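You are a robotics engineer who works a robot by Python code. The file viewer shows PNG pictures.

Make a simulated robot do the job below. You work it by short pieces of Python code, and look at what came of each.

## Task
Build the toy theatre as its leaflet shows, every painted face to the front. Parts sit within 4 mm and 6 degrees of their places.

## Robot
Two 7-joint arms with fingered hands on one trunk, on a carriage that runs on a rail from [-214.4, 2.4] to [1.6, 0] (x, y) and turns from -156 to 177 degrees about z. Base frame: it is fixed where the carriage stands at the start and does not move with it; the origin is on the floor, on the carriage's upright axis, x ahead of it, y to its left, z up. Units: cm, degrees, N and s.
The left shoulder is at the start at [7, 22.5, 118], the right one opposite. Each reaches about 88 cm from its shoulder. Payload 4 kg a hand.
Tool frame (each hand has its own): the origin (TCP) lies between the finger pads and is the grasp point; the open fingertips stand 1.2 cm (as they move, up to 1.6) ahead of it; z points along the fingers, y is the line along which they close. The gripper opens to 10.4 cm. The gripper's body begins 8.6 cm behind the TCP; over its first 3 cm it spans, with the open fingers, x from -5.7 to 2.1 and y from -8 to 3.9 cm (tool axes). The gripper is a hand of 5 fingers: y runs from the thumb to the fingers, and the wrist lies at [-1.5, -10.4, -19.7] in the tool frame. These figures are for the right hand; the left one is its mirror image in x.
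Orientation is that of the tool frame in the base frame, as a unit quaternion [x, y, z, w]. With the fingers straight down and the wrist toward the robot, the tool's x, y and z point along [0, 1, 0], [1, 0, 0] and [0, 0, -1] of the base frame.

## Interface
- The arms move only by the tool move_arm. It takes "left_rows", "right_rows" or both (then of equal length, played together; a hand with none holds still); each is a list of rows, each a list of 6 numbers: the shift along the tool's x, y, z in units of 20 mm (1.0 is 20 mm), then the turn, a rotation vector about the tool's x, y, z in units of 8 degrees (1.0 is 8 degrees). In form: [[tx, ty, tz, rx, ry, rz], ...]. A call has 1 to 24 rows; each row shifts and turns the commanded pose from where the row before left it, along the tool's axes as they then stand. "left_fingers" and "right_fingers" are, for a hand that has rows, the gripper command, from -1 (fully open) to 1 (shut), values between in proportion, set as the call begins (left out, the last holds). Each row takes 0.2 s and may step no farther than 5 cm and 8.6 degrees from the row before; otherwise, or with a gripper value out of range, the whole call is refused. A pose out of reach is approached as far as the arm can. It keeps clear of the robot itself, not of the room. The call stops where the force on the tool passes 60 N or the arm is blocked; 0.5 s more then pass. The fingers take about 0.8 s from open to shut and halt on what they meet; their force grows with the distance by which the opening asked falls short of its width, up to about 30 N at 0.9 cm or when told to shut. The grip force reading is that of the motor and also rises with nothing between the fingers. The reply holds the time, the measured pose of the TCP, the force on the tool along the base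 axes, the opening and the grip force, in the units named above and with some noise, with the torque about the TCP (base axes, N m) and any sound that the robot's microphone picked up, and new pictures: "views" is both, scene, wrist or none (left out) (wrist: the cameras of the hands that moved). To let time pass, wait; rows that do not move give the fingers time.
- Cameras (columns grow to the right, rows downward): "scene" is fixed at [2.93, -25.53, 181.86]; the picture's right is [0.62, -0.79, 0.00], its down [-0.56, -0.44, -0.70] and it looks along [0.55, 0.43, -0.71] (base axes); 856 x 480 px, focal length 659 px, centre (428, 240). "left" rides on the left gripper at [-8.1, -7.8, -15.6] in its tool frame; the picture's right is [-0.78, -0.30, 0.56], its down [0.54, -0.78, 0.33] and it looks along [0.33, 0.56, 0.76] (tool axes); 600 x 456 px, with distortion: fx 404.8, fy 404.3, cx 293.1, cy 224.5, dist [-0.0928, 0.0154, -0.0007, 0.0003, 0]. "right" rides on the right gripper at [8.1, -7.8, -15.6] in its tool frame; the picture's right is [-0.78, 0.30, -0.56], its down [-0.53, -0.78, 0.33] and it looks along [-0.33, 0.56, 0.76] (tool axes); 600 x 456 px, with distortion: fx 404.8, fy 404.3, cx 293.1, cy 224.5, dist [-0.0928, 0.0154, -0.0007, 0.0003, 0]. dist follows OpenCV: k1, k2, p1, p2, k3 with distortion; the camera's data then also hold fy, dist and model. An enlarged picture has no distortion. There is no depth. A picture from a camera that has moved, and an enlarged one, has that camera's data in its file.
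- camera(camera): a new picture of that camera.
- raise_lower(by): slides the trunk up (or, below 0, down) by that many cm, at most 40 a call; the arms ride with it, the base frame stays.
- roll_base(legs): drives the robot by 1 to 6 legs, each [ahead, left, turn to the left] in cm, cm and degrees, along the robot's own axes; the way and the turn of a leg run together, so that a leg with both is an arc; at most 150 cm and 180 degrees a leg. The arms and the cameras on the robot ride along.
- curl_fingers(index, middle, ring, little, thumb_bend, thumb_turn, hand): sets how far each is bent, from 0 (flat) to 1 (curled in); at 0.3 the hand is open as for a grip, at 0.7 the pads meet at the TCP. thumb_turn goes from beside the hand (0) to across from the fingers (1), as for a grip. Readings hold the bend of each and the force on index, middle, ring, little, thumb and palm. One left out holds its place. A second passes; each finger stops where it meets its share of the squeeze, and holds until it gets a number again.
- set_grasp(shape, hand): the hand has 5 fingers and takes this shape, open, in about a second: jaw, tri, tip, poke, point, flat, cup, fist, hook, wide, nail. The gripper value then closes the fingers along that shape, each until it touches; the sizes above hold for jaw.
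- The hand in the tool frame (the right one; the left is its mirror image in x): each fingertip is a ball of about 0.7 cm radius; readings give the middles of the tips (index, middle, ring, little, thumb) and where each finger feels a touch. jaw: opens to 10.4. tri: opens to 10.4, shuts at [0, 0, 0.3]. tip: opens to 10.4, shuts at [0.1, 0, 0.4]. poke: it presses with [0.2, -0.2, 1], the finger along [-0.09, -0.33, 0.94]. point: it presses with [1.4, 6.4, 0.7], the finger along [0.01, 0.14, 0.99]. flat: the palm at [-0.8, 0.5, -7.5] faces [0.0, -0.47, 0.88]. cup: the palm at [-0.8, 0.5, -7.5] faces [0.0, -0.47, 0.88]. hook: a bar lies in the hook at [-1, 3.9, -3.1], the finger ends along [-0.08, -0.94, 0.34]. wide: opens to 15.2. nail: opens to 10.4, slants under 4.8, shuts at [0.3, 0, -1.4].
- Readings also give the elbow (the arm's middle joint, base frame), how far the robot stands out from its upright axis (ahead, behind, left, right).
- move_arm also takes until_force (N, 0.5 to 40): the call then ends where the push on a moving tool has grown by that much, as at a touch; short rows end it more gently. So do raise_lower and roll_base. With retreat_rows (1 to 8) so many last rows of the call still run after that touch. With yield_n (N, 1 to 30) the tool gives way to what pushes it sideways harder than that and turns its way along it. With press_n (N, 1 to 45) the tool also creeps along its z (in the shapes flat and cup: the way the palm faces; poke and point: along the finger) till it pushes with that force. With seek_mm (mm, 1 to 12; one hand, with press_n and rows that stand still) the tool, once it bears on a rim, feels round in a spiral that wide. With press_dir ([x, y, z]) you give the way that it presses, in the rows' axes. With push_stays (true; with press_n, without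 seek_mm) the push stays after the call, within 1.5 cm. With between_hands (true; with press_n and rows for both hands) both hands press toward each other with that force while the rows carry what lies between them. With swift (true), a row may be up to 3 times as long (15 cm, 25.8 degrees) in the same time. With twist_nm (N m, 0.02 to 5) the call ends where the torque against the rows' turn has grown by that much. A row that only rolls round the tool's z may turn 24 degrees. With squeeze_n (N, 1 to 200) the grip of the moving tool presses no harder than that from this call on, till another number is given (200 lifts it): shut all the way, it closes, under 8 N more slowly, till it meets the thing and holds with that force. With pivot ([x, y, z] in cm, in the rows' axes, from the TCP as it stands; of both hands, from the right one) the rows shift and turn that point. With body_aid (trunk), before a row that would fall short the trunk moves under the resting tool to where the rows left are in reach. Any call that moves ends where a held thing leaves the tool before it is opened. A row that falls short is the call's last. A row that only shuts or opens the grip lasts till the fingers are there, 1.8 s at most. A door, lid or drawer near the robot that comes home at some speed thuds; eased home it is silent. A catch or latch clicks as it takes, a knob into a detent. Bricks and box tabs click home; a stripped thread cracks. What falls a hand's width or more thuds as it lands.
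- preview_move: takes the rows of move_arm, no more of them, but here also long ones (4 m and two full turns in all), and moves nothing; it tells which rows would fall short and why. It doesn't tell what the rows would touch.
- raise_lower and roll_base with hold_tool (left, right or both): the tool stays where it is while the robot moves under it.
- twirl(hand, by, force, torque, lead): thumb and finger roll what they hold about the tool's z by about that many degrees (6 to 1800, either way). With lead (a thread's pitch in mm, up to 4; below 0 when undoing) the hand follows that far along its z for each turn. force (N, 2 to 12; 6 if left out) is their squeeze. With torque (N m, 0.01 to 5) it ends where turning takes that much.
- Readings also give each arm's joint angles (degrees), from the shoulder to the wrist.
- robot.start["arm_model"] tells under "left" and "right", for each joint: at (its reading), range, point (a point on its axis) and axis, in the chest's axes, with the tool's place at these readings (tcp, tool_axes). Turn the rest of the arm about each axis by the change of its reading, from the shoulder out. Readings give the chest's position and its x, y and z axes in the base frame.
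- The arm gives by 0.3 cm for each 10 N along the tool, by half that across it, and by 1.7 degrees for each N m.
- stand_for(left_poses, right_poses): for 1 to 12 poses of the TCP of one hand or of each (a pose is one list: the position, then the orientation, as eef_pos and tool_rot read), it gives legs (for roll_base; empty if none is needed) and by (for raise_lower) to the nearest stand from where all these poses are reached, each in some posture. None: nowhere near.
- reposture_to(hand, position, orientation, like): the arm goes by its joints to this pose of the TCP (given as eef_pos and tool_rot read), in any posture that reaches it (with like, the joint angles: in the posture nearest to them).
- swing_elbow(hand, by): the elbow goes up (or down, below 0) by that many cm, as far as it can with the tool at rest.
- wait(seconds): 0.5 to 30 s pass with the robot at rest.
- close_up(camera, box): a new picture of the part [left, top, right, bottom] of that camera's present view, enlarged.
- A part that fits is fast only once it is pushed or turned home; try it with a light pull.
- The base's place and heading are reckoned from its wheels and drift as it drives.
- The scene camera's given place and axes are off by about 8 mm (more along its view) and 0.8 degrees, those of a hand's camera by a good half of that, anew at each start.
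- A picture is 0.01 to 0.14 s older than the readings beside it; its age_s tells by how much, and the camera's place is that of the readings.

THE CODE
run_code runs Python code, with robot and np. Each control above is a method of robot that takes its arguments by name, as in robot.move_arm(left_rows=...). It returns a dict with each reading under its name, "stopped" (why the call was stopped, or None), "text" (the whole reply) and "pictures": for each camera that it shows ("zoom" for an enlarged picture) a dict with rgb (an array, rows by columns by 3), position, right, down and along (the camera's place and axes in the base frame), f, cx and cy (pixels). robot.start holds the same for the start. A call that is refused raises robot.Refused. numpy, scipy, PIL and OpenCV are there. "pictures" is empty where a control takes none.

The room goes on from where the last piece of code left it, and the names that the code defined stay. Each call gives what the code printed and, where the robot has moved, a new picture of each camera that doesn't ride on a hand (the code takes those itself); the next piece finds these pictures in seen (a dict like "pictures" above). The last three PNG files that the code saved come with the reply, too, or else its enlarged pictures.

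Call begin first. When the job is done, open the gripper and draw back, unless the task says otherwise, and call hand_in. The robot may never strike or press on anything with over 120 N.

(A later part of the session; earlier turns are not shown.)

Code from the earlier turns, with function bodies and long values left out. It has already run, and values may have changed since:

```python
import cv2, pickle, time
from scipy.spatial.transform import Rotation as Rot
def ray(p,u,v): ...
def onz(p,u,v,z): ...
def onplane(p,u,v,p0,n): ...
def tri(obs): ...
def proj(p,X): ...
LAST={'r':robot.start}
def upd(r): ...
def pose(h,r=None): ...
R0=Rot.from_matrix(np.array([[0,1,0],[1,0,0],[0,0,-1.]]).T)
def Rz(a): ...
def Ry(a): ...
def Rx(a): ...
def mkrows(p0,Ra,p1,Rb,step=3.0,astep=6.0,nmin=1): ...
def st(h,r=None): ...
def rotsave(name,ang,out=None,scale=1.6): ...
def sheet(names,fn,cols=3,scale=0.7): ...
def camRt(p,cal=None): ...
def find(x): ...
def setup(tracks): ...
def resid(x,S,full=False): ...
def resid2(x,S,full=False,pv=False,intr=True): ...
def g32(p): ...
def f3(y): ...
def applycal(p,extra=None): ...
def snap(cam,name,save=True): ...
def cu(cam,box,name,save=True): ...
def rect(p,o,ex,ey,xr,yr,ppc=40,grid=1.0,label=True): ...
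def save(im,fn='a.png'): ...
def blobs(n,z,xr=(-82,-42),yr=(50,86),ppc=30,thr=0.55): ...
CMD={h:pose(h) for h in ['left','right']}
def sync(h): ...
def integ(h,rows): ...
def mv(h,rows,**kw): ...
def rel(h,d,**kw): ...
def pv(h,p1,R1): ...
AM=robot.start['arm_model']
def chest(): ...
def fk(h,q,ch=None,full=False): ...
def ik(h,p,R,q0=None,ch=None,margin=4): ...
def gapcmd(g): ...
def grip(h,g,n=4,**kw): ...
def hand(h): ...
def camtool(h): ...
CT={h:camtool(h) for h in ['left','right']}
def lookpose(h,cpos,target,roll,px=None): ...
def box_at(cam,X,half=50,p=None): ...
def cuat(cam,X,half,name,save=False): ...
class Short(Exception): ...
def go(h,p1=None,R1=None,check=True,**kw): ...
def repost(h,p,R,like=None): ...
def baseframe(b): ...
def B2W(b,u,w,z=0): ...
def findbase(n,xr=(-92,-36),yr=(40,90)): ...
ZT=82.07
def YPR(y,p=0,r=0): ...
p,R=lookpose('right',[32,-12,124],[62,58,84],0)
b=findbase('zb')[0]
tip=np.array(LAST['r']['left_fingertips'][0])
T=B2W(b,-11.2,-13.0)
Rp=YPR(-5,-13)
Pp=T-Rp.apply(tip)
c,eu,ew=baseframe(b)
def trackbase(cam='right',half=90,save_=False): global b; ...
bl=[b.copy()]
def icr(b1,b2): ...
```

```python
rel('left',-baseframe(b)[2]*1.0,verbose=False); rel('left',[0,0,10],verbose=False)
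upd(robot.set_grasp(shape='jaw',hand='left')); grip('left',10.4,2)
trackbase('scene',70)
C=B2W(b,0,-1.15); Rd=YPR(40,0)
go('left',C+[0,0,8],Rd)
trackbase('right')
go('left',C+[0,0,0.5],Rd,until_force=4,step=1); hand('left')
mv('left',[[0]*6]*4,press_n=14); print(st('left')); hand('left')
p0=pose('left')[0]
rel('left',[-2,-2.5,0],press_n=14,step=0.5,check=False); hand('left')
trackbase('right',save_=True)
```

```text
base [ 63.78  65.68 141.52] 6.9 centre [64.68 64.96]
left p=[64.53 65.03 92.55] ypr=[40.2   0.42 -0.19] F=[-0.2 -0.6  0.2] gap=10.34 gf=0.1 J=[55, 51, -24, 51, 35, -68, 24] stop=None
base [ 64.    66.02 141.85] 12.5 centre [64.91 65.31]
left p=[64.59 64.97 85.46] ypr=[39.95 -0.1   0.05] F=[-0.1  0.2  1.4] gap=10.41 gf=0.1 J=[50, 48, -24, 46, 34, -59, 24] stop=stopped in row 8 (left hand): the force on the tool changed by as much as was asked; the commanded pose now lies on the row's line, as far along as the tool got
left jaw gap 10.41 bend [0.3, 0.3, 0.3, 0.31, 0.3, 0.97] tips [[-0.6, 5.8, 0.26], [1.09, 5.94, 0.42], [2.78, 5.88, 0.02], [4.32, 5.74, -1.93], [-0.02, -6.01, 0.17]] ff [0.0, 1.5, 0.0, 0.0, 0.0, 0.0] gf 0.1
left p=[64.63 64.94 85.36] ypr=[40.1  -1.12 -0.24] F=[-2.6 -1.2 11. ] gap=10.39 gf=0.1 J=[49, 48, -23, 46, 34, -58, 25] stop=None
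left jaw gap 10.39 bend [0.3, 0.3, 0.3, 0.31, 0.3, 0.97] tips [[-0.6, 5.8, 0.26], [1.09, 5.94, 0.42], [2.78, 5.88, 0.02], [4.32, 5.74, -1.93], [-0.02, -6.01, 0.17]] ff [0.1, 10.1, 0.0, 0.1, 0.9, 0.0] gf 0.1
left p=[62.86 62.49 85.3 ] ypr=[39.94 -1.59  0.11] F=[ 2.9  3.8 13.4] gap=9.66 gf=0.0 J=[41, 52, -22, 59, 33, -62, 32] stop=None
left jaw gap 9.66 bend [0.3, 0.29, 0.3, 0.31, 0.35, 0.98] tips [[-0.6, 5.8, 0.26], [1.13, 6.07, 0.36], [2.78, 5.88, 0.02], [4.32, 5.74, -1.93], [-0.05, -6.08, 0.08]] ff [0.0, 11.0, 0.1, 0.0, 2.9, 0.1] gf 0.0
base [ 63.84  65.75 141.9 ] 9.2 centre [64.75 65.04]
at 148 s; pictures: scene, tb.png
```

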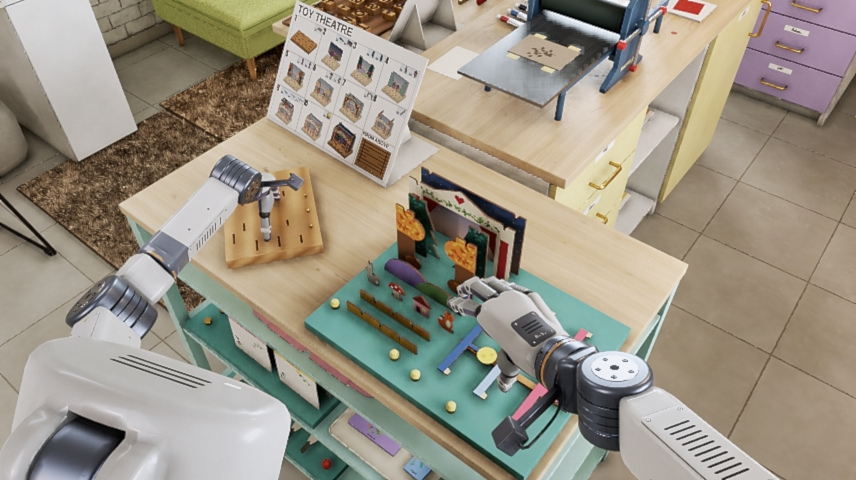

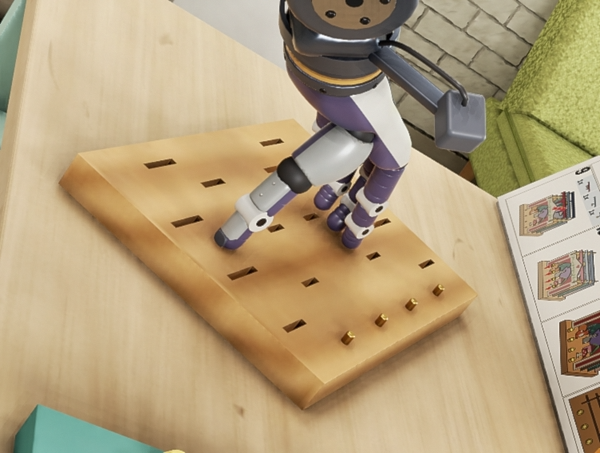

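```python
rel('left',[0,0,12])
rng=np.random.default_rng(0)
def ikall(h,p,R,ch=None,n=12):
    rg=np.array(AM[h]['range']); out=[]
    seeds=[LAST['r'][h+'_joint angles']]+[rng.uniform(rg[:,0],rg[:,1]) for _ in range(n)]
    for s_ in seeds:
        q,e=ik(h,p,R,s_,ch)
        if e<0.2: out.append(q)
    return out
def marg(h,q): rg=np.array(AM[h]['range']); return np.minimum(q-rg[:,0],rg[:,1]-q).min()
t0=time.time()
for hd in [0,15]:
    bb=(59.2,55.5,hd)
    for nm,(u,w,z,dy) in dict(firL=(-10,2.25,16,0),back=(0,6.75,16,0),rabbit=(-2.6,0,3,0),railL=(-10,0,16,90),railR=(10,0,16,90),railLm=(-10,0,16,-90),railRm=(10,0,16,-90)).items():
        qs=ikall('left',B2W(bb,u,w,z),YPR(hd+dy),n=5)
        print(hd,nm,len(qs),max(qs,key=lambda q:marg('left',q)).round() if qs else None)
print(time.time()-t0)
```

```text
OFF by 1.05 1.8 01, 0.0002, 1.0]]
left p=[62.72 62.61 96.27] ypr=[40.1   0.21 -0.1 ] F=[0.7 0.  0. ] gap=10.0 gf=0.0 J=[51, 54, -21, 63, 35, -76, 28] stop=None
0 firL 6 [ 62.  55. -14.  45.  57. -78. -30.]
0 back 2 [ 59.  50. -19.  59.  54. -78. -13.]
0 rabbit 3 [ 41.  68. -39.  68.  79. -52.  -9.]
0 railL 4 [  96.    6.   98.   56.   59.   55. -144.]
0 railR 3 [ 120.  -15.  134.   83.   14.   42. -112.]
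0 railLm 0 None
0 railRm 1 [  75.   46.  -41.   41.   92. -111.  -93.]
15 firL 4 [ 81.  74. -73.  61.  83. -59.   1.]
15 back 6 [  99.   64. -100.   62.   85.  -54.   15.]
15 rabbit 4 [ 27.  60. -14.  76.  54. -62.  11.]
15 railL 6 [  90.    5.   85.   56. -114.  -68.   48.]
15 railR 3 [ 110.  -14.  125.   66. -160.  -61.   79.]
15 railLm 0 None
15 railRm 5 [ 102.   50. -117.   41.  -35.   85.   89.]
6.492237567901611
at 151 s; pictures: scene
```

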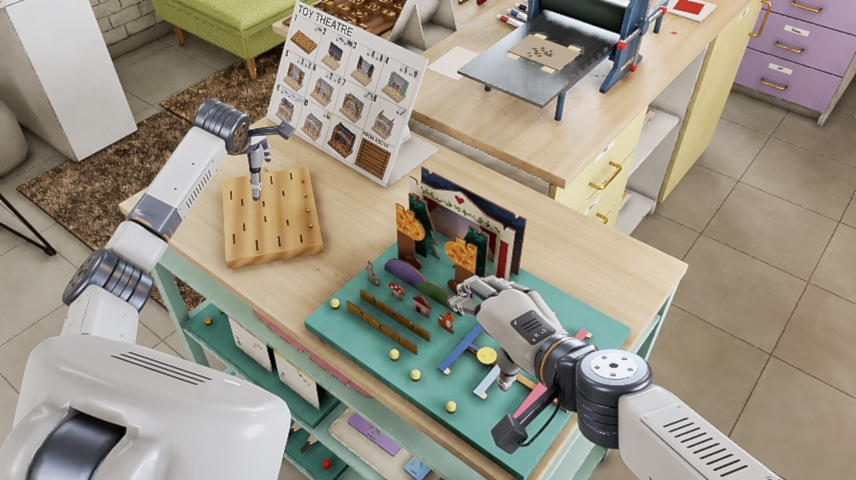

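```python
RHO2=16.0**2
FACES={'front':(np.array([0,1.]),9.7,13),'back':(np.array([0,-1.]),9.7,13),'left':(np.array([1.,0]),13,9.7),'right':(np.array([-1.,0]),13,9.7)}
def uw2w(th):
    a=np.radians(th); return np.array([[np.sin(a),np.cos(a)],[-np.cos(a),np.sin(a)]])
def contact(face,off):
    n,hd,hl=FACES[face]; t=np.array([-n[1],n[0]]); return n,-n*hd+t*off
def simpush(s,face,off,L,ds=1.0):
    n,r=contact(face,off); m=r[0]*n[1]-r[1]*n[0]; k=1+m*m/RHO2
    s=np.array(s,float); out=[s.copy()]
    N=int(np.ceil(L/ds))
    for i in range(N):
        v=L/N/k; dth=np.degrees(v*m/RHO2); s[:2]+=uw2w(s[2]+dth/2)@n*v; s[2]+=dth; out.append(s.copy())
    return np.array(out)
CORN=np.array([[13,9.7],[13,-9.7],[-13,9.7],[-13,-9.7]])
def okpath(path,face,off,reach=78.5):
    n,r=contact(face,off)
    for k,s in enumerate(path):
        Mx=uw2w(s[2]); cs=CORN@Mx.T+s[:2]; f=Mx@(r-n*(2.0 if k==0 else 0.7))+s[:2]
        if s[0]<55.5 or cs[:,1].min()<39.8 or cs[:,0].max()>84 or np.sort(cs[:,0])[1]<46.5 or cs[:,0].min()<42: return False
        if np.hypot(f[0]-7,f[1]-22.5)>reach or f[1]<42.5: return False
    return True
def plan(s0,goal,depth=8,W=250,wa=0.35):
    acts=[(f,o*(FACES[f][2]-1.6),L) for f in FACES for o in [-1,-0.5,0,0.5,1] for L in [2,4,7,11,16]]
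    def cost(s): return np.hypot(s[0]-goal[0],s[1]-goal[1])+wa*abs(s[2]-goal[2])
    beam=[(cost(s0),np.array(s0),[])];res=[]
    for d in range(depth):
        nb={}
        for _,s,seq in beam:
            for f,o,L in acts:
                if abs(s[2]-goal[2])>40 and o<0: continue
                path=simpush(s,f,o,L,4.0)
                if not okpath(path,f,o): continue
                e=path[-1];key=(round(e[0]/1.5),round(e[1]/1.5),round(e[2]/4));c=cost(e)
                if key not in nb or nb[key][0]>c: nb[key]=(c,e,seq+[(f,o,L)])
        beam=sorted(nb.values(),key=lambda z:z[0])[:W]; res.append(beam[0])
        if beam[0][0]<1.2: break
    return res
trackbase()
def cen(b): return np.r_[B2W(b,0,-1.15)[:2],b[2]]
print(simpush(cen(bl[1]),'front',11.2,6)[-1],cen(bl[3]))
t0=time.time(); res=plan(cen(b),(57.8,55,8),depth=9,W=60)
for r_ in res: print(round(r_[0],1),r_[1],r_[2])
print(time.time()-t0)
```

```text
base [ 64.02  66.08 141.84] 12.4 centre [64.93 65.37]
[ 64.4   64.33 142.98] [ 64.84  65.3  142.  ]
56.0 [ 58.41  73.63 114.76] [('front', 11.4, 16)]
45.7 [ 65.11  59.1  114.76] [('front', 11.4, 16), ('back', 0.0, 16)]
41.3 [ 66.11  54.4  102.31] [('front', 11.4, 16), ('back', 0.0, 11), ('back', 5.7, 11)]
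37.4 [64.35 55.16 96.15] [('front', 11.4, 16), ('back', 0.0, 16), ('front', 11.4, 11), ('back', 0.0, 11)]
32.2 [61.17 54.98 90.38] [('front', 11.4, 16), ('back', 0.0, 16), ('front', 11.4, 11), ('back', 0.0, 11), ('right', 8.1, 4)]
26.2 [58.63 53.6  78.12] [('front', 11.4, 16), ('back', 0.0, 16), ('front', 11.4, 11), ('back', 0.0, 7), ('back', 5.7, 7), ('right', 8.1, 7)]
24.1 [59.33 56.16 71.35] [('front', 11.4, 16), ('back', 0.0, 16), ('front', 11.4, 11), ('back', 0.0, 7), ('back', 5.7, 7), ('right', 8.1, 7), ('front', 11.4, 4)]
19.5 [58.49 54.82 61.75] [('front', 11.4, 16), ('back', 0.0, 16), ('front', 11.4, 11), ('back', 0.0, 7), ('back', 5.7, 7), ('right', 8.1, 7), ('front', 11.4, 7), ('back', 5.7, 4)]
15.6 [65.14 57.33 30.5 ] [('front', 11.4, 16), ('back', 0.0, 16), ('front', 11.4, 11), ('back', 0.0, 11), ('front', 5.7, 7), ('right', 8.1, 7), ('left', 8.1, 11), ('right', 8.1, 11), ('left', 8.1, 11)]
1.8820955753326416
at 151 s; pictures: 244_zoom.png
```

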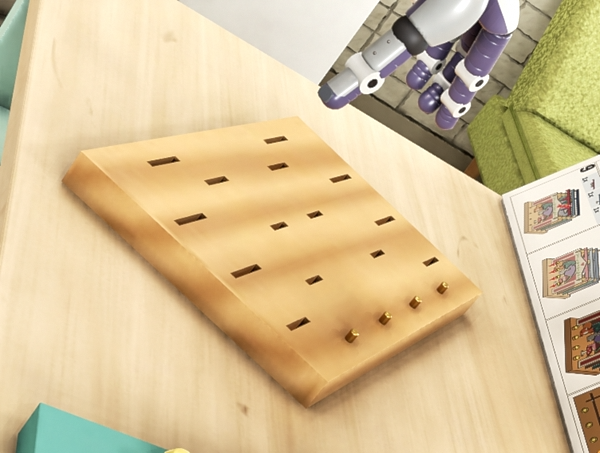

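```python
sync('left')
upd(robot.set_grasp(shape='flat',hand='left')); hand('left')
tips=np.array(LAST['r']['left_fingertips'])
Rd=YPR(40,-3); print(Rd.apply(tips))
C=B2W(b,1,-0.5); Pp=C+[0,0,0.7]-Rd.apply(tips[1])
go('left',Pp+[0,0,5],Rd)
cuat('right',C+[-5,-5,5],130,'a',True)
```

```text
left flat gap 0.0 bend [0.01, 0.03, 0.05, 0.01, 0.32, 0.07] tips [[-1.1, 9.32, -2.14], [1.12, 10.23, -1.65], [3.2, 9.15, -1.86], [5.36, 7.52, -3.52], [-4.6, 5.47, -4.57]] ff [0.1, 0.0, 0.0, 0.1, 0.1, 0.0] gf 0.0
[[ 7.75  5.07  2.62]
 [ 7.04  7.37  2.18]
 [ 4.87  8.26  2.34]
 [ 2.17  8.81  3.91]
 [ 6.96 -0.17  4.85]]
left p=[57.95 59.3  87.86] ypr=[40.2  -3.13  0.06] F=[-0.3  0.  -0.6] gap=0.0 gf=0.2 J=[26, 60, -17, 82, 34, -68, 44] stop=None
at 153 s; pictures: scene, a.png
```

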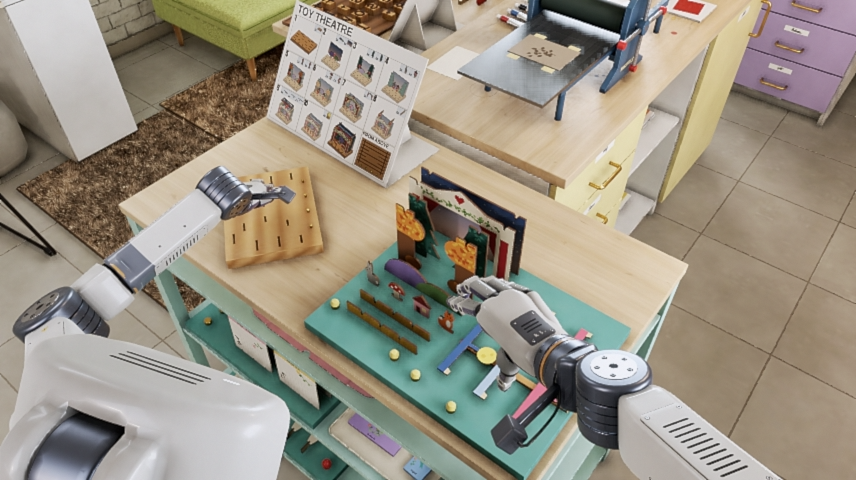

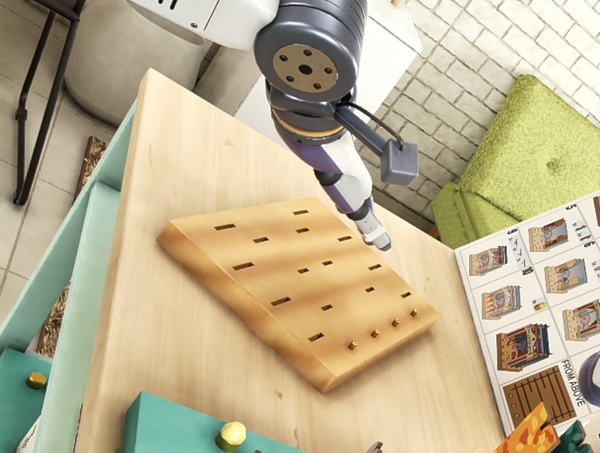

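```python
go('left',Pp+[0,0,-0.5],Rd,until_force=3,step=1); hand('left')
pd=[float(x) for x in Rd.inv().apply([0,0,-1])]
mv('left',[[0]*6]*5,press_n=14,press_dir=pd); print(st('left')); hand('left')
rel('left',[-1.8,-2.6,0],press_n=14,press_dir=pd,step=0.4,check=False); hand('left')
trackbase('right',save_=True)
```

```text
left p=[58.13 59.27 82.46] ypr=[40.2  -3.08  0.17] F=[ 0.2 -0.7  0.5] gap=0.0 gf=0.0 J=[24, 57, -18, 78, 31, -62, 46] stop=None
left flat gap 0.0 bend [0.01, 0.0, 0.01, 0.0, 0.7, 0.0] tips [[-1.11, 9.38, -2.15], [1.13, 10.6, -2.07], [3.2, 9.49, -2.13], [5.43, 7.56, -3.68], [-4.13, 5.66, -4.66]] ff [0.1, 0.6, 0.1, 0.0, 0.0, 0.1] gf 0.0
left p=[58.01 59.42 81.63] ypr=[40.14 -4.83  0.22] F=[-1.6 -0.8  8.3] gap=0.0 gf=0.1 J=[22, 56, -18, 77, 29, -59, 47] stop=None
left flat gap 0.0 bend [0.0, 0.0, 0.0, 0.0, 0.7, 0.0] tips [[-1.2, 9.74, -2.7], [0.94, 10.97, -2.39], [3.35, 9.83, -2.76], [5.43, 7.56, -3.68], [-4.13, 5.66, -4.66]] ff [1.0, 6.3, 0.0, 0.1, 0.1, 0.0] gf 0.1
left p=[56.63 57.09 81.49] ypr=[40.25 -6.21  0.23] F=[ 3.   4.4 14.5] gap=9.62 gf=0.0 J=[16, 58, -16, 85, 26, -61, 53] stop=None
left flat gap 9.62 bend [0.0, 0.0, 0.0, 0.0, 0.7, 0.0] tips [[-1.1, 9.64, -2.41], [1.12, 10.76, -2.24], [3.22, 9.77, -2.4], [5.43, 7.56, -3.68], [-4.13, 5.66, -4.66]] ff [2.4, 10.4, 1.5, 0.0, 0.0, 0.1] gf 0.0
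base [ 63.84  65.6  141.82] 5.1 centre [64.75 64.89]
at 160 s; pictures: scene, tb.png
```

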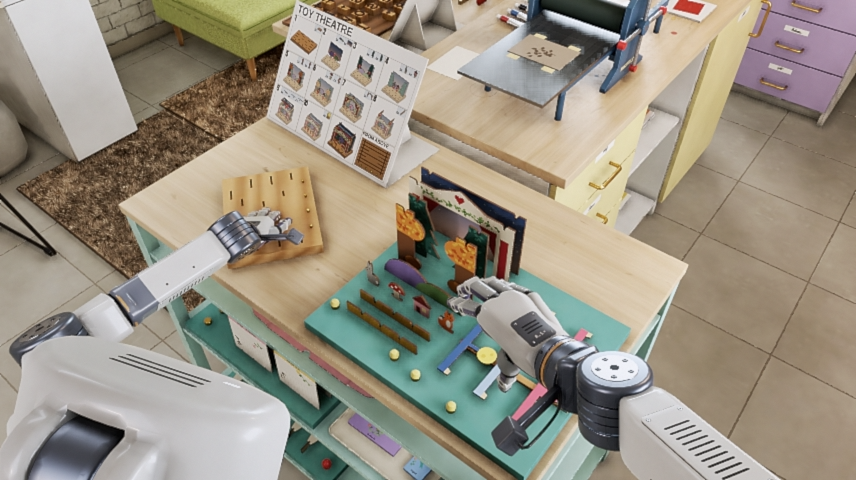

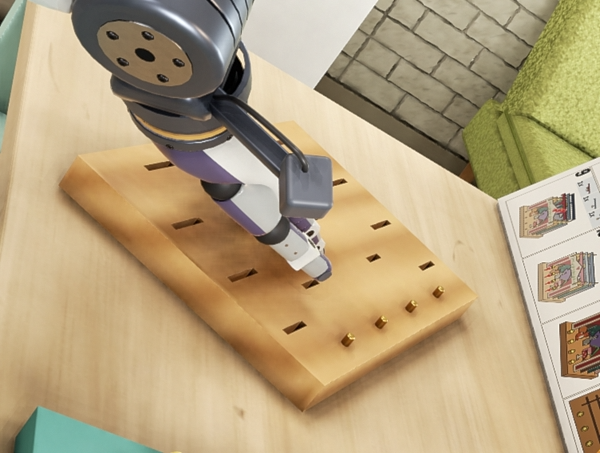

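```python
rel('left',[0,0,14],check=False); sync('left')
go('left',[42,52,104],YPR(30,0)); sync('left')
p,R=lookpose('right',[32,6,112],[70,25,90],0); print(p,pv('right',p,R))
go('right',p,R)
TY=-0.55; ZTR=83.95
tew=np.array([np.cos(np.radians(TY)),np.sin(np.radians(TY)),0]); teu=np.array([tew[1],-tew[0],0]); EZ=np.array([0,0,1.])
def T2W(u,x,z=0): return np.array([x,25.2,ZTR])+u*teu+z*EZ
cuat('right',T2W(0,72,6),135,'rt')
cu('scene',[380,160,540,315],'zt2',False)
ims=[]
for x in [81.95,78.15,74.4,70.65]:
    ims.append(np.hstack([rect(n,T2W(0,x),teu,EZ,(-14,14),(-1,18),26,1) for n in ['rt','zt2']]))
save(np.vstack(ims[:2]),'a.png');save(np.vstack(ims[2:]),'b.png')
```

```text
OFF by 1.28 3.1 01, 0.0001, 1.0]]
left p=[56.73 57.24 94.22] ypr=[40.2  -3.13  0.06] F=[ 0.5 -0.1 -0.4] gap=0.0 gf=0.1 J=[28, 63, -13, 90, 37, -78, 46] stop=None
left p=[ 42.    51.94 104.02] ypr=[29.9  -0.2   0.11] F=[0.2 0.8 0.3] gap=0.0 gf=0.0 J=[-12, 67, 39, 121, 55, -96, 38] stop=None
[ 49.05   5.51 102.32] ['every row is in reach']
right p=[ 48.98   5.55 102.43] ypr=[ 30.96 -29.96  -2.14] F=[ 0.3 -0.2  0.5] gap=10.4 gf=0.0 J=[102, 25, -109, 130, -162, 69, -82] stop=None
at 165 s; pictures: scene, a.png, b.png
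```

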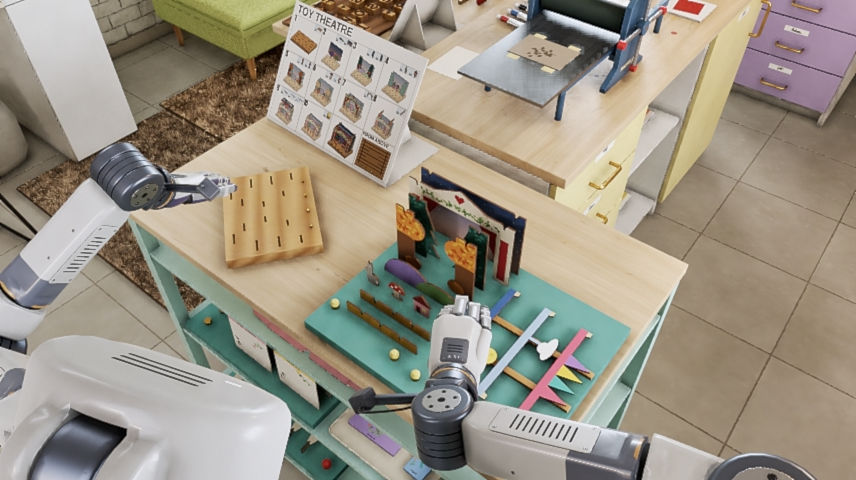

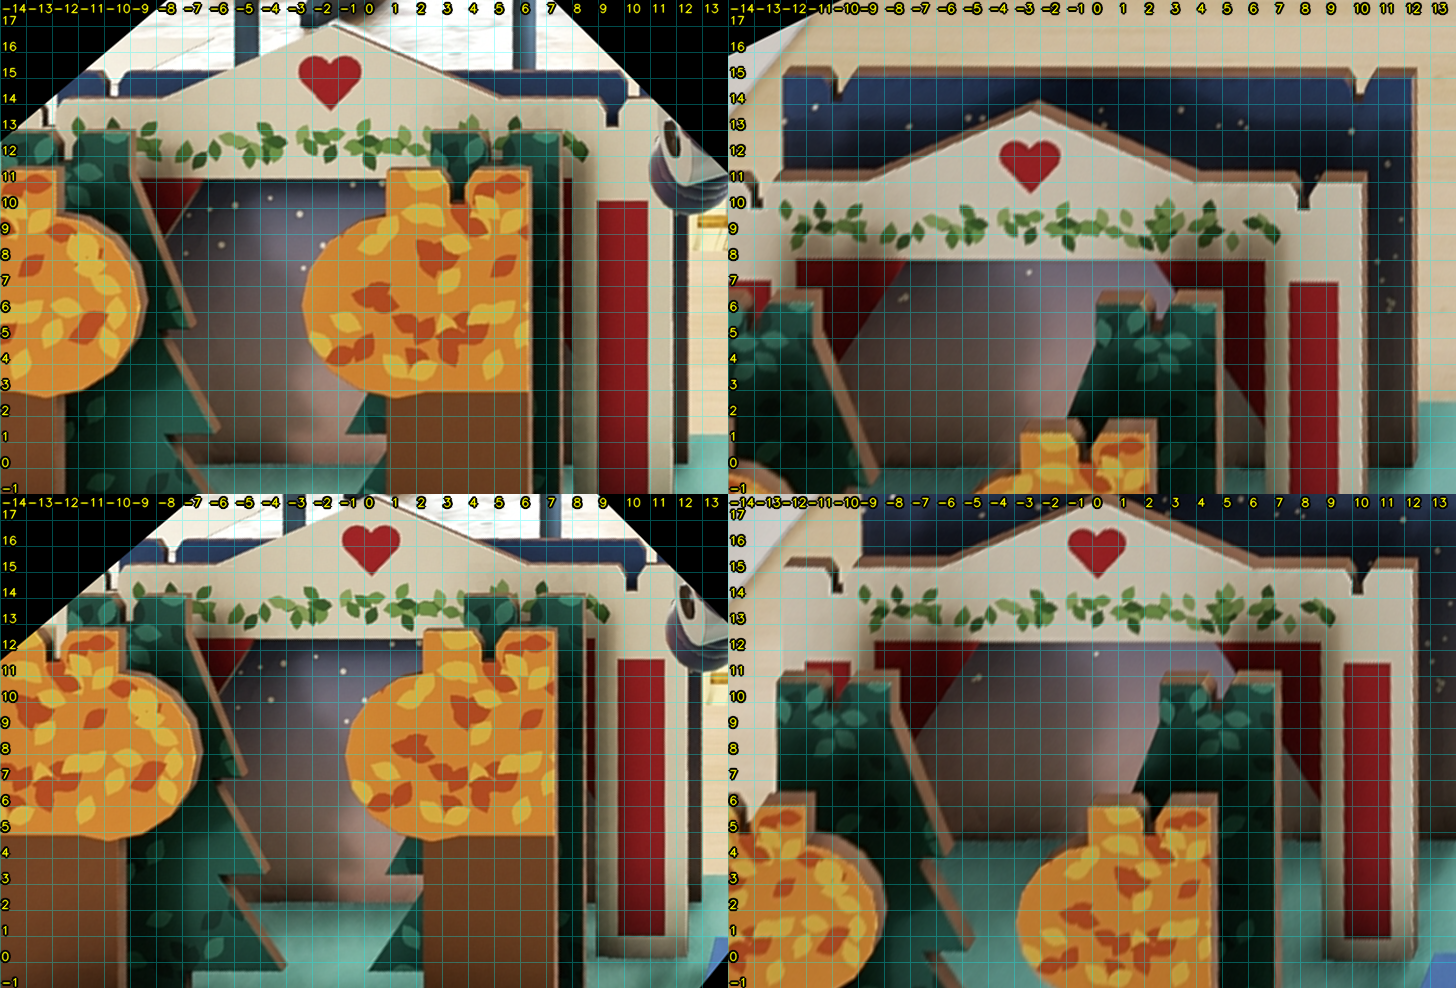

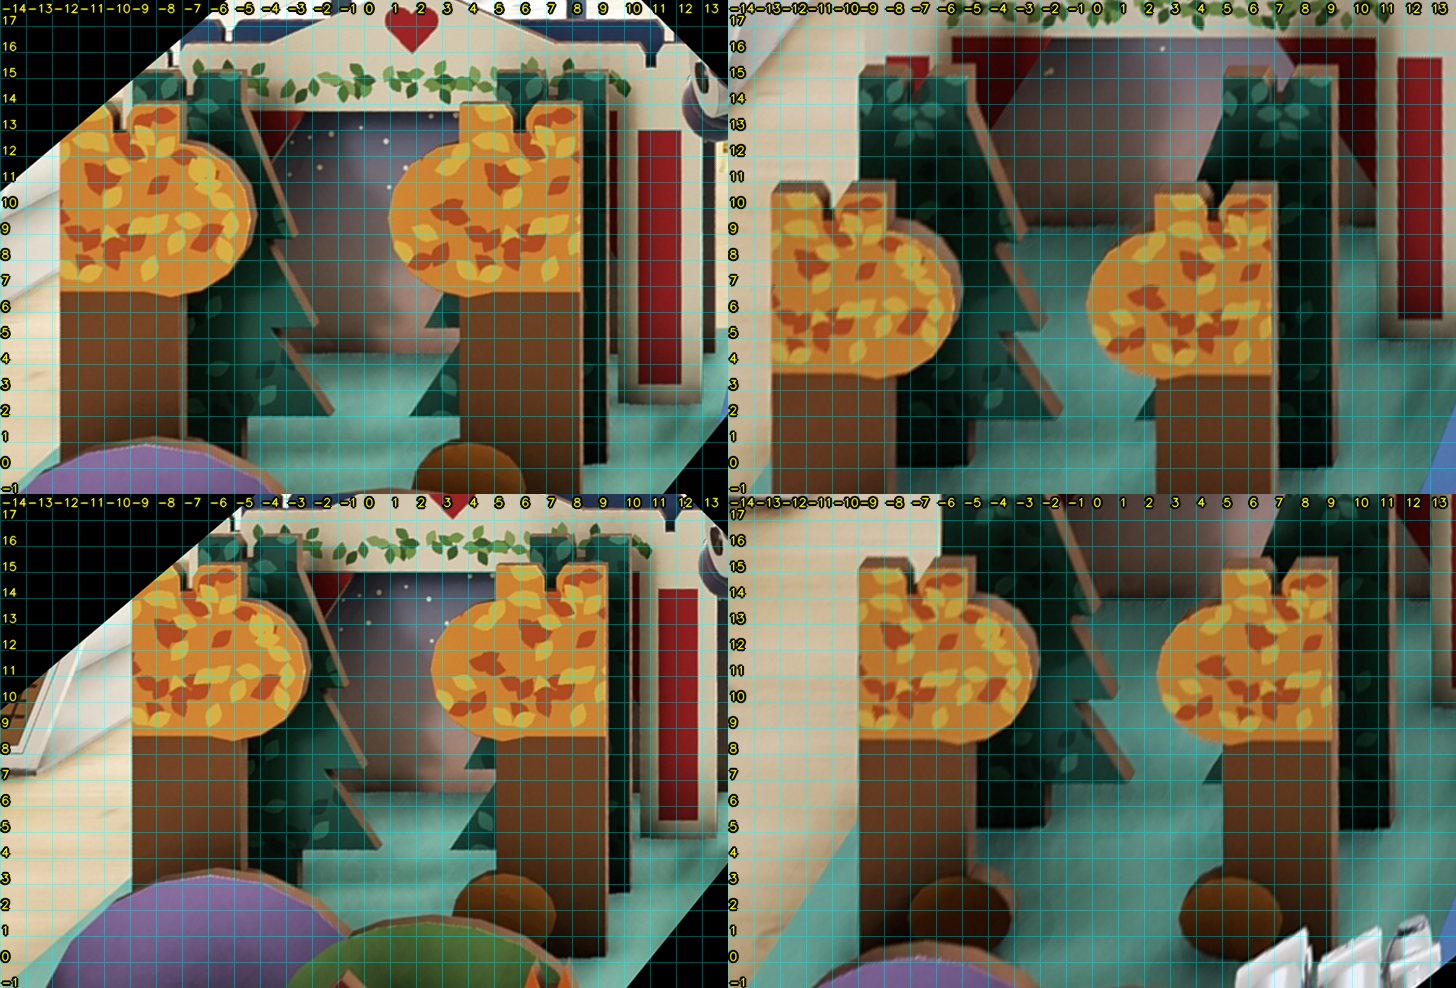

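```python
cuat('right',T2W(0,62,2),110,'rt2')
go('right',[44,-14,112],YPR(25,-15))
cu('scene',[335,245,478,360],'zt3',False)
ims=[]
for x in [66.85,62.6]:
    for n in ['rt2','zt3']: ims.append(rect(n,T2W(0,x),teu,EZ,(-13,13),(-0.5,6.5),44,1))
save(np.vstack(ims),'a.png')
ims=[]
for x in [58.65,54.95]:
    for n in ['rt2','zt3']: ims.append(rect(n,T2W(0,x),teu,EZ,(-13,13),(-0.5,3.5),44,1))
save(np.vstack(ims),'b.png')
```

```text
right p=[ 43.89 -14.04 112.07] ypr=[ 25.3  -15.19   0.09] F=[-1.2 -0.2 -0.1] gap=10.4 gf=0.1 J=[130, 64, -108, 141, -110, 57, -117] stop=None
at 167 s; pictures: scene, a.png, b.png
```

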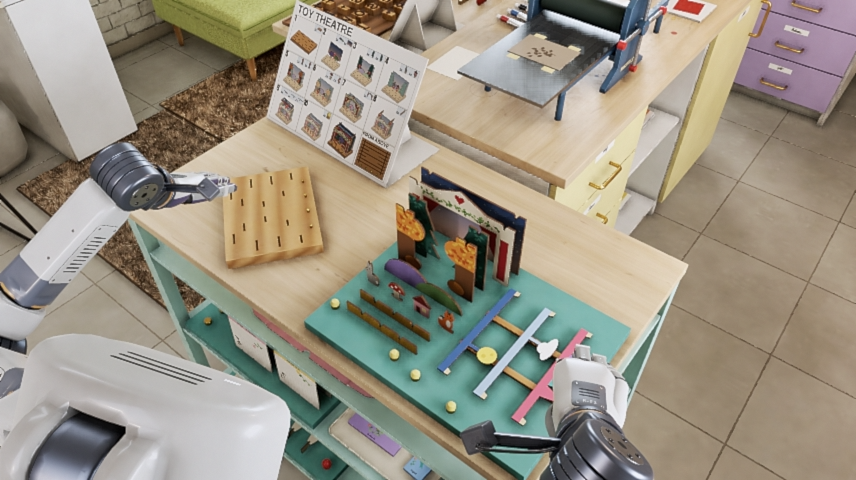

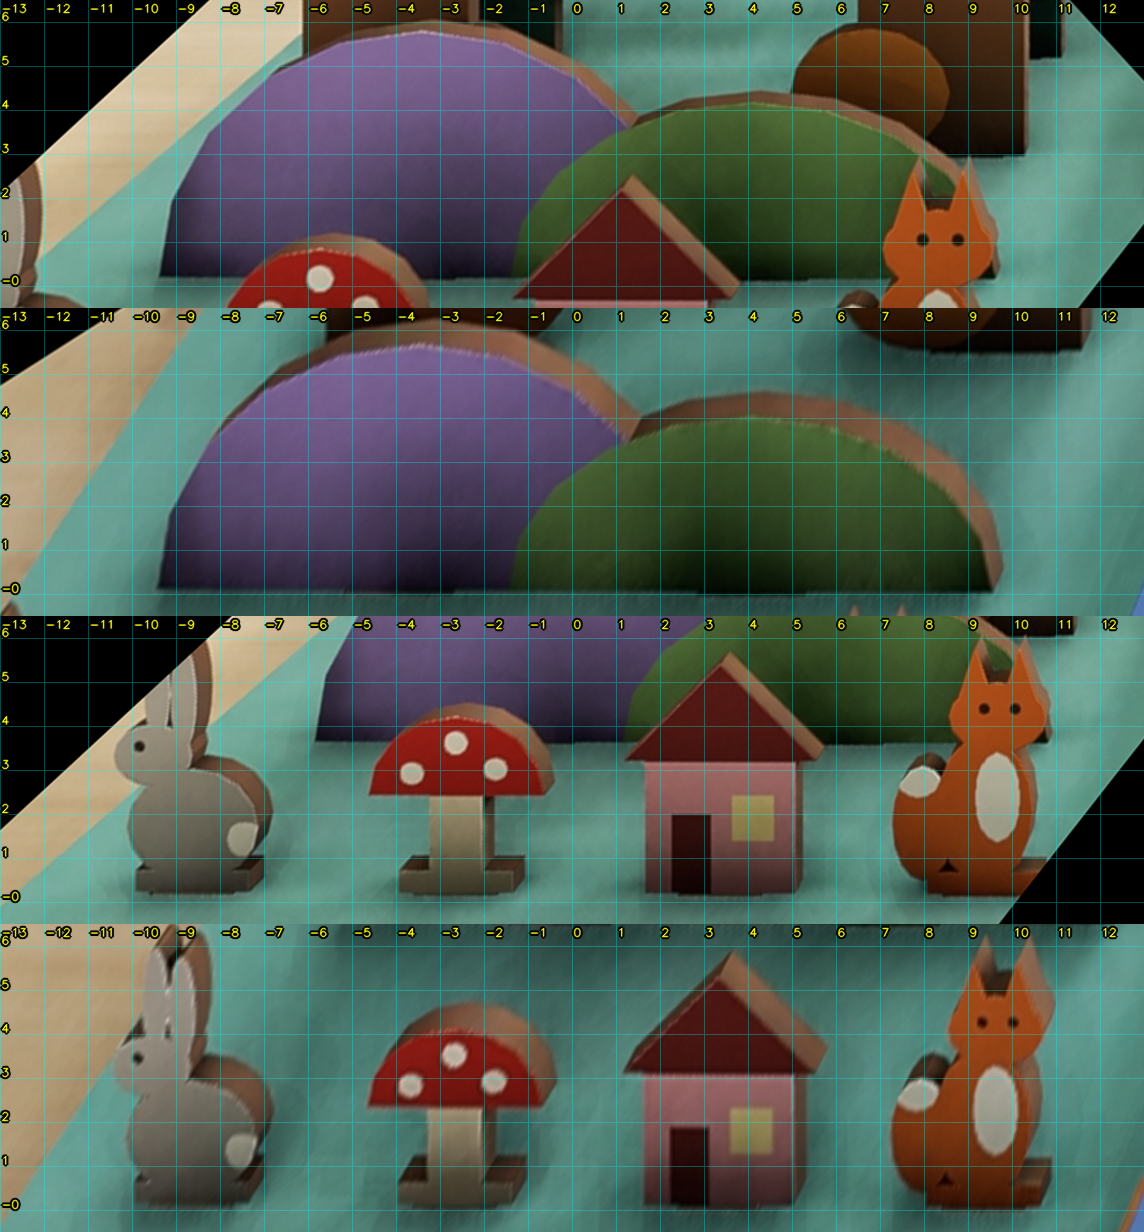

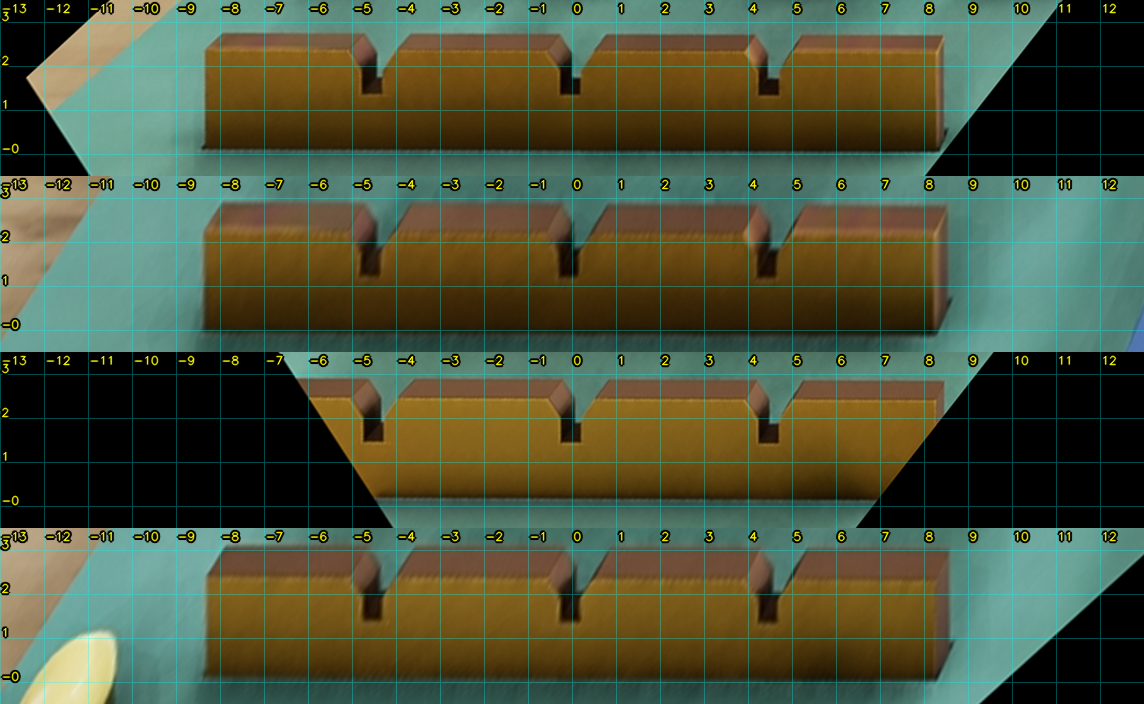

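```python
from scipy.spatial import cKDTree
def ell(cx,cz,a,b_,t0,t1,n=10): return [(cx+a*np.cos(t),cz+b_*np.sin(t)) for t in np.radians(np.linspace(t0,t1,n))]
def mir(pl): return [(-u,z) for u,z in pl][::-1]
def notch(u,top,d=1.0): return [(u+.52,top),(u+.22,top-.45),(u+.22,top-d),(u-.22,top-d),(u-.22,top-.45),(u-.52,top)]
OUT={}
OUT['back']=[(-12.1,0),(12.1,0),(12.1,15)]+notch(10,15)+notch(-10,15)+[(-12.1,15)]
OUT['pros']=[(-12.1,0),(-8.6,0),(-8.6,7),(-4.7,12.3),(4.7,12.3),(8.6,7),(8.6,0),(12.1,0),(12.1,15)]+notch(10,15)+[(6,15),(0,17.6),(-6,15)]+notch(-10,15)+[(-12.1,15)]
OUT['firL']=[(-2.1,0),(2.1,0),(2.1,1.9),(5.5,1.9),(3.1,5.2),(4.8,5.3),(3.1,8.6),(4.1,8.7),(2.1,13.5),(2.1,15)]+notch(0,15)+[(-2.1,15)]
OUT['firR']=mir(OUT['firL'])
OUT['treeL']=[(-2.1,0),(2.1,0)]+ell(1.7,1.6,1.9,1.55,-70,75,6)+[(2.1,8.3)]+ell(1.7,11.1,2.9,2.8,-80,80,8)+[(2.1,15)]+notch(0,15)+[(-2.1,15)]
OUT['treeR']=mir(OUT['treeL'])
OUT['hills']=[(-9.45,0),(9.45,0)]+ell(4,0,5.45,4,10,120,8)+ell(-3.45,0,6,5.6,39,170,9)
OUT['rabbit']=[(-1.3,0),(1.3,0),(1.5,1.6),(1,2.7),(0,3),(0.1,6),(-1,6),(-1.1,4),(-1.8,3.3),(-1.3,2.6),(-1.5,1.6)]
OUT['mush']=[(-1.3,0),(1.3,0),(1.3,.5),(.6,.5),(.6,2.3)]+ell(0,2.3,2,1.8,0,180,9)+[(-.6,2.3),(-.6,.5),(-1.3,.5)]
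OUT['house']=[(-1.7,0),(1.7,0),(1.7,3.05),(2.2,3.05),(0,5.25),(-2.2,3.05),(-1.7,3.05)]
OUT['fox']=[(-1.3,0),(1.3,0),(1.3,.5),(.9,.6),(1.1,2.3),(.9,3.3),(1.3,4),(.9,5.5),(0.3,4.8),(-.2,5.5),(-.7,4),(-.5,3),(-1.6,2.9),(-2,1.6)]
OUT['rail']=[(-8.3,-1),(8.3,-1),(8.3,2.25)]+notch(4.5,2.25)+notch(0,2.25)+notch(-4.5,2.25)+[(-8.3,2.25)]
OUT['rail1']=OUT['rail2']=OUT['rail']
def cloud2(pl,d=0.3):
    pl=np.array(pl,float); pts=[]
    for a_,b_ in zip(pl,np.roll(pl,-1,0)):
        n=max(1,int(np.linalg.norm(b_-a_)/0.2)); pts+=list(a_+(b_-a_)*np.arange(n)[:,None]/n)
    cnt=pl.astype(np.float32)
    for u in np.arange(pl[:,0].min(),pl[:,0].max(),d):
        for z in np.arange(pl[:,1].min(),pl[:,1].max(),d):
            if cv2.pointPolygonTest(cnt,(float(u),float(z)),False)>0: pts.append((u,z))
    pts=np.array(pts); return np.c_[pts[:,0],np.zeros(len(pts)),pts[:,1]]
CL={k:cloud2(v) for k,v in OUT.items()}
def frameR(hd):
    a=np.radians(hd); return Rot.from_matrix(np.array([[np.sin(a),np.cos(a),0],[-np.cos(a),np.sin(a),0],[0,0,1]]))
# part frame: x=u (right), y=w (back), z up; origin on the shoulder line, mid thickness
ZTR=84.03
TRAYPOS={'back':(0,82.15),'pros':(0,78.35),'firL':(-7.03,74.58),'firR':(6.97,74.58),'treeL':(-7.03,70.82),'treeR':(6.97,70.82),'hills':(0.02,67.05),'rabbit':(-8.65,62.82),'mush':(-2.68,62.82),'house':(3.35,62.82),'fox':(9.25,62.82),'rail2':(-0.05,58.85),'rail1':(-0.05,55.15)}
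WORLD={k:(T2W(u,x),frameR(TY)) for k,(u,x) in TRAYPOS.items()}
def chain(pts,rs,n=3):
    out=[]
    for i in range(len(pts)-1):
        for t in np.arange(n)/n: out.append(list(np.array(pts[i])*(1-t)+np.array(pts[i+1])*t)+[rs[i]*(1-t)+rs[i+1]*t])
    out.append(list(pts[-1])+[rs[-1]]); return out
def handspheres(h,shape='tip',gap=1.6):
    g=(gap-1.6)/2; Sx=[]
    if shape=='tri':
        Sx+=chain([(-0.8,1.5+g,0.4),(-0.95,2.6+.9*g,-0.8),(-1.05,3.4+.8*g,-3.3),(-1.2,3.25,-8.2)],[.75,.75,.82,.85])
        Sx+=chain([(0.9,1.5+g,0.4),(0.9,2.9+.9*g,-0.8),(0.9,4.35+.7*g,-3.3),(0.9,3.5,-8.2)],[.75,.75,.82,.85])
    else:
        Sx+=chain([(0,1.5+g,0.4),(-0.3,2.65+.9*g,-0.9),(-0.7,3.4+.8*g,-3.4),(-1.2,3.25,-8.2)],[.75,.75,.82,.85])
        Sx+=chain([(0.9,-0.4,-4.7),(0.9,0.5,-3.2),(0.9,3.0,-3.3),(0.9,3.5,-8.2)],[.75,.75,.82,.85])
    Sx+=chain([(2.5,-0.7,-5.5),(2.6,0.1,-3.9),(2.7,2.3,-3.7),(2.9,3.0,-8.3)],[.75,.75,.82,.85])
    Sx+=chain([(3.7,-0.8,-6.1),(4,0,-4.7),(4.4,1.7,-4.8),(4.8,2.2,-8.7)],[.7,.7,.75,.85])
    Sx+=chain([(0,-1.55-g,0.33),(0,-2.6-.8*g,-1.8),(0,-3.3-.45*g,-5.2),(-0.2,-2.75-.2*g,-7.5),(-0.3,-2.7,-9.6)],[.75,.92,1.12,1.5,1.4])
    for x_ in [-0.7,1.7,4.1]: Sx+=chain([(x_,2.2,-8.9),(x_,-1,-10.6),(0.5+x_*0.6,-4.5,-11.8)],[1.4,1.6,2.2])
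    Sx+=chain([(1.5,-6.2,-14),(1.5,-10.4,-19.7)],[3.6,5.2],2)
    Sx+=chain([(-1,-8.5,-16.5),(-8.3,-8.6,-16.6)],[1.5,3.0])
    Sx=np.array(Sx)
    if h=='right': Sx[:,0]*=-1
    return Sx
def clear(h,p,R,shape='tip',gap=1.6,skip=(),show=3,Sx=None):
    Sx=handspheres(h,shape,gap) if Sx is None else Sx; Cw=R.apply(Sx[:,:3])+p; out=[]
    for k,(o,Rk) in WORLD.items():
        if k in skip: continue
        kk=k if k in CL else k[:-1]
        if kk not in TREES: TREES[kk]=cKDTree(CL[kk])
        d=TREES[kk].query(Rk.inv().apply(Cw-o))[0]-Sx[:,3]-0.2; i=d.argmin(); out.append((round(float(d[i]),2),k,np.round(Sx[i,:3],1).tolist()))
    out.sort(); return out[:show],round(float((Cw[:,2]-Sx[:,3]).min()),2)
TREES={}
okp=okpath
def okpath(path,face,off): return okp(path,face,off,85)
trackbase('scene',70); b=np.array([64.02,66.08,141.84])
t0=time.time(); res=plan(cen(b),(57.8,55,8),depth=10,W=150)
for r_ in res[3:]: print(round(r_[0],1),r_[1],r_[2])
print(time.time()-t0)
```

```text
base [ 63.74  65.68 141.75] 10.6 centre [64.65 64.97]
22.0 [57.91 55.46 69.57] [('front', 11.4, 16), ('back', 5.7, 16), ('front', 11.4, 16), ('back', 0.0, 16)]
11.7 [59.02 56.62 35.7 ] [('front', 11.4, 16), ('back', 5.7, 11), ('back', 11.4, 16), ('front', 11.4, 16), ('back', 5.7, 11)]
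5.8 [56.17 56.2  18.81] [('front', 11.4, 16), ('back', 5.7, 11), ('back', 11.4, 16), ('front', 11.4, 16), ('back', 5.7, 2), ('back', 11.4, 16)]
1.5 [57.56 54.16  6.2 ] [('front', 11.4, 16), ('back', 5.7, 11), ('back', 11.4, 16), ('front', 11.4, 16), ('right', 8.1, 11), ('left', 4.05, 16), ('back', 5.7, 11)]
0.1 [57.91 55.05  8.02] [('front', 11.4, 16), ('back', 5.7, 16), ('back', 11.4, 11), ('front', 11.4, 16), ('right', 8.1, 16), ('left', 4.05, 16), ('back', 5.7, 7), ('left', -4.05, 2)]
8.753609418869019
at 167 s; pictures: 275_zoom.png
```

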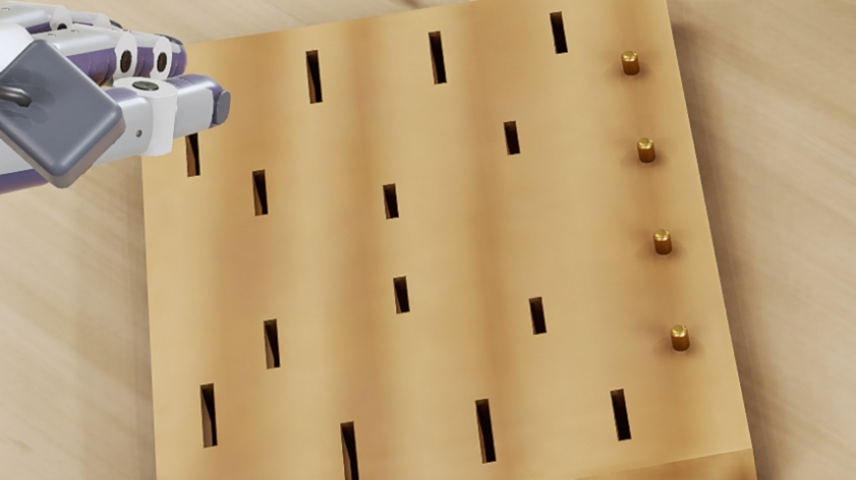

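```python
def trunk(by,**kw):
    r=upd(robot.raise_lower(by=float(by),**kw)); 
    for h in ['left','right']:
        if kw.get('hold_tool') not in (h,'both'): CMD[h]=(CMD[h][0]+[0,0,by],CMD[h][1])
        if np.linalg.norm(CMD[h][0]-pose(h)[0])>0.3: print('resync',h,CMD[h][0]-pose(h)[0]); sync(h)
    print('chest',r['chest position'],r['stopped']); return r
b=np.array([63.74,65.68,141.75])
go('right',[44,-26,120],YPR(15,-15))
go('left',[46,52,112],YPR(30,0))
trunk(-12)
upd(robot.curl_fingers(index=0.33,middle=0.05,ring=0.05,little=0.05,thumb_bend=0.3,thumb_turn=0.0,hand='left')); hand('left')
mv('left',[[0]*6]*2); hand('left')
ptip=np.array(LAST['r']['left_fingertips'][0])
def pushposes(face,off,L,pitch=None):
    s0=cen(b); path=simpush(s0,face,off,L,0.8); n,r=contact(face,off)
    F=[uw2w(s[2])@(r-n*0.7)+s[:2] for s in path]
    F=[uw2w(s0[2])@(r-n*2.2)+s0[:2]]+F+[uw2w(path[-1][2])@(r-n*2.0)+path[-1][:2]]
    F=np.array(F); dmax=np.hypot(F[:,0]-7,F[:,1]-22.5).max(); m=F.mean(0)
    yaw=np.degrees(np.arctan2(m[1]-22.5,m[0]-7))
    if pitch is None: pitch=-5 if dmax<77 else (-12 if dmax<81 else -20)
    R=YPR(yaw,pitch); return [np.r_[f,ZT+1.35]-R.apply(ptip) for f in F],R,path[-1],dmax
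def dopush(face,off,L,**kw):
    Ps,R,end,dmax=pushposes(face,off,L,**kw)
    cl=min(clear('left',p,R,gap=9)[0][0] for p in Ps); print('dmax',round(dmax,1),'clear',cl,'predict',end)
    assert cl[0]>1.5
    z=max(CMD['left'][0][2],Ps[0][2]+7)
    go('left',np.r_[Ps[0][:2],z],R,verbose=False); go('left',Ps[0]+[0,0,3],R,verbose=False)
    r=go('left',Ps[0],R,until_force=4,step=1,verbose=False)
    if r['stopped']: return
    rows=[]
    for p0,p1 in zip(Ps[:-1],Ps[1:]): rows+=mkrows(p0,R,p1,R,0.9)
    for i in range(0,len(rows),24):
        r=mv('left',rows[i:i+24],until_force=14)
        if r['stopped'] or r['short']: print(st('left')); break
    rel('left',[0,0,8],verbose=False)
def seebase():
    global b
    go('left',[38,58,106],YPR(45,0),verbose=False)
    cu('scene',[150,130,400,310],'tb'); nb,sc=findbase('tb'); print('base',nb,sc,'centre',cen(nb)); b=nb
dopush('front',11.2,15); seebase()
```

```text
right p=[ 44.11 -25.89 120.04] ypr=[ 15.18 -15.25  -0.06] F=[-0.5  0.  -0.5] gap=10.4 gf=0.0 J=[138, 80, -100, 132, -92, 71, -138] stop=None
left p=[ 46.01  52.03 111.92] ypr=[29.9   0.45 -0.13] F=[0.3 0.1 0.1] gap=0.0 gf=0.2 J=[-3, 88, 29, 110, 70, -90, 44] stop=None
chest [-0.12, 0.04, 106.05] None
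left fingers gap 12.21 bend [0.27, 0.05, 0.05, 0.04, 0.32, 0.0] tips [[-0.58, 6.15, 0.08], [1.09, 9.96, -1.27], [3.21, 9.14, -1.9], [5.46, 7.28, -3.27], [-10.4, -0.55, -6.89]] ff [0.1, 0.0, 0.1, 0.0, 0.0, 0.1] gf 0.0
left fingers gap 14.16 bend [0.33, 0.05, 0.05, 0.04, 0.29, 0.01] tips [[-0.56, 5.52, 0.36], [1.09, 9.96, -1.27], [3.21, 9.14, -1.9], [5.46, 7.28, -3.27], [-10.86, -2.87, -8.02]] ff [0.0, 0.0, 0.0, 0.2, 0.1, 0.1] gf 0.1
dmax 65.6 clear (7.27, 'rabbit', [-8.3, -8.6, -16.6]) predict [ 58.34  72.71 116.51]
base [ 59.16  73.41 108.78] 12.2 centre [ 59.53  72.33 108.78]
at 190 s; pictures: scene, tb.png
```

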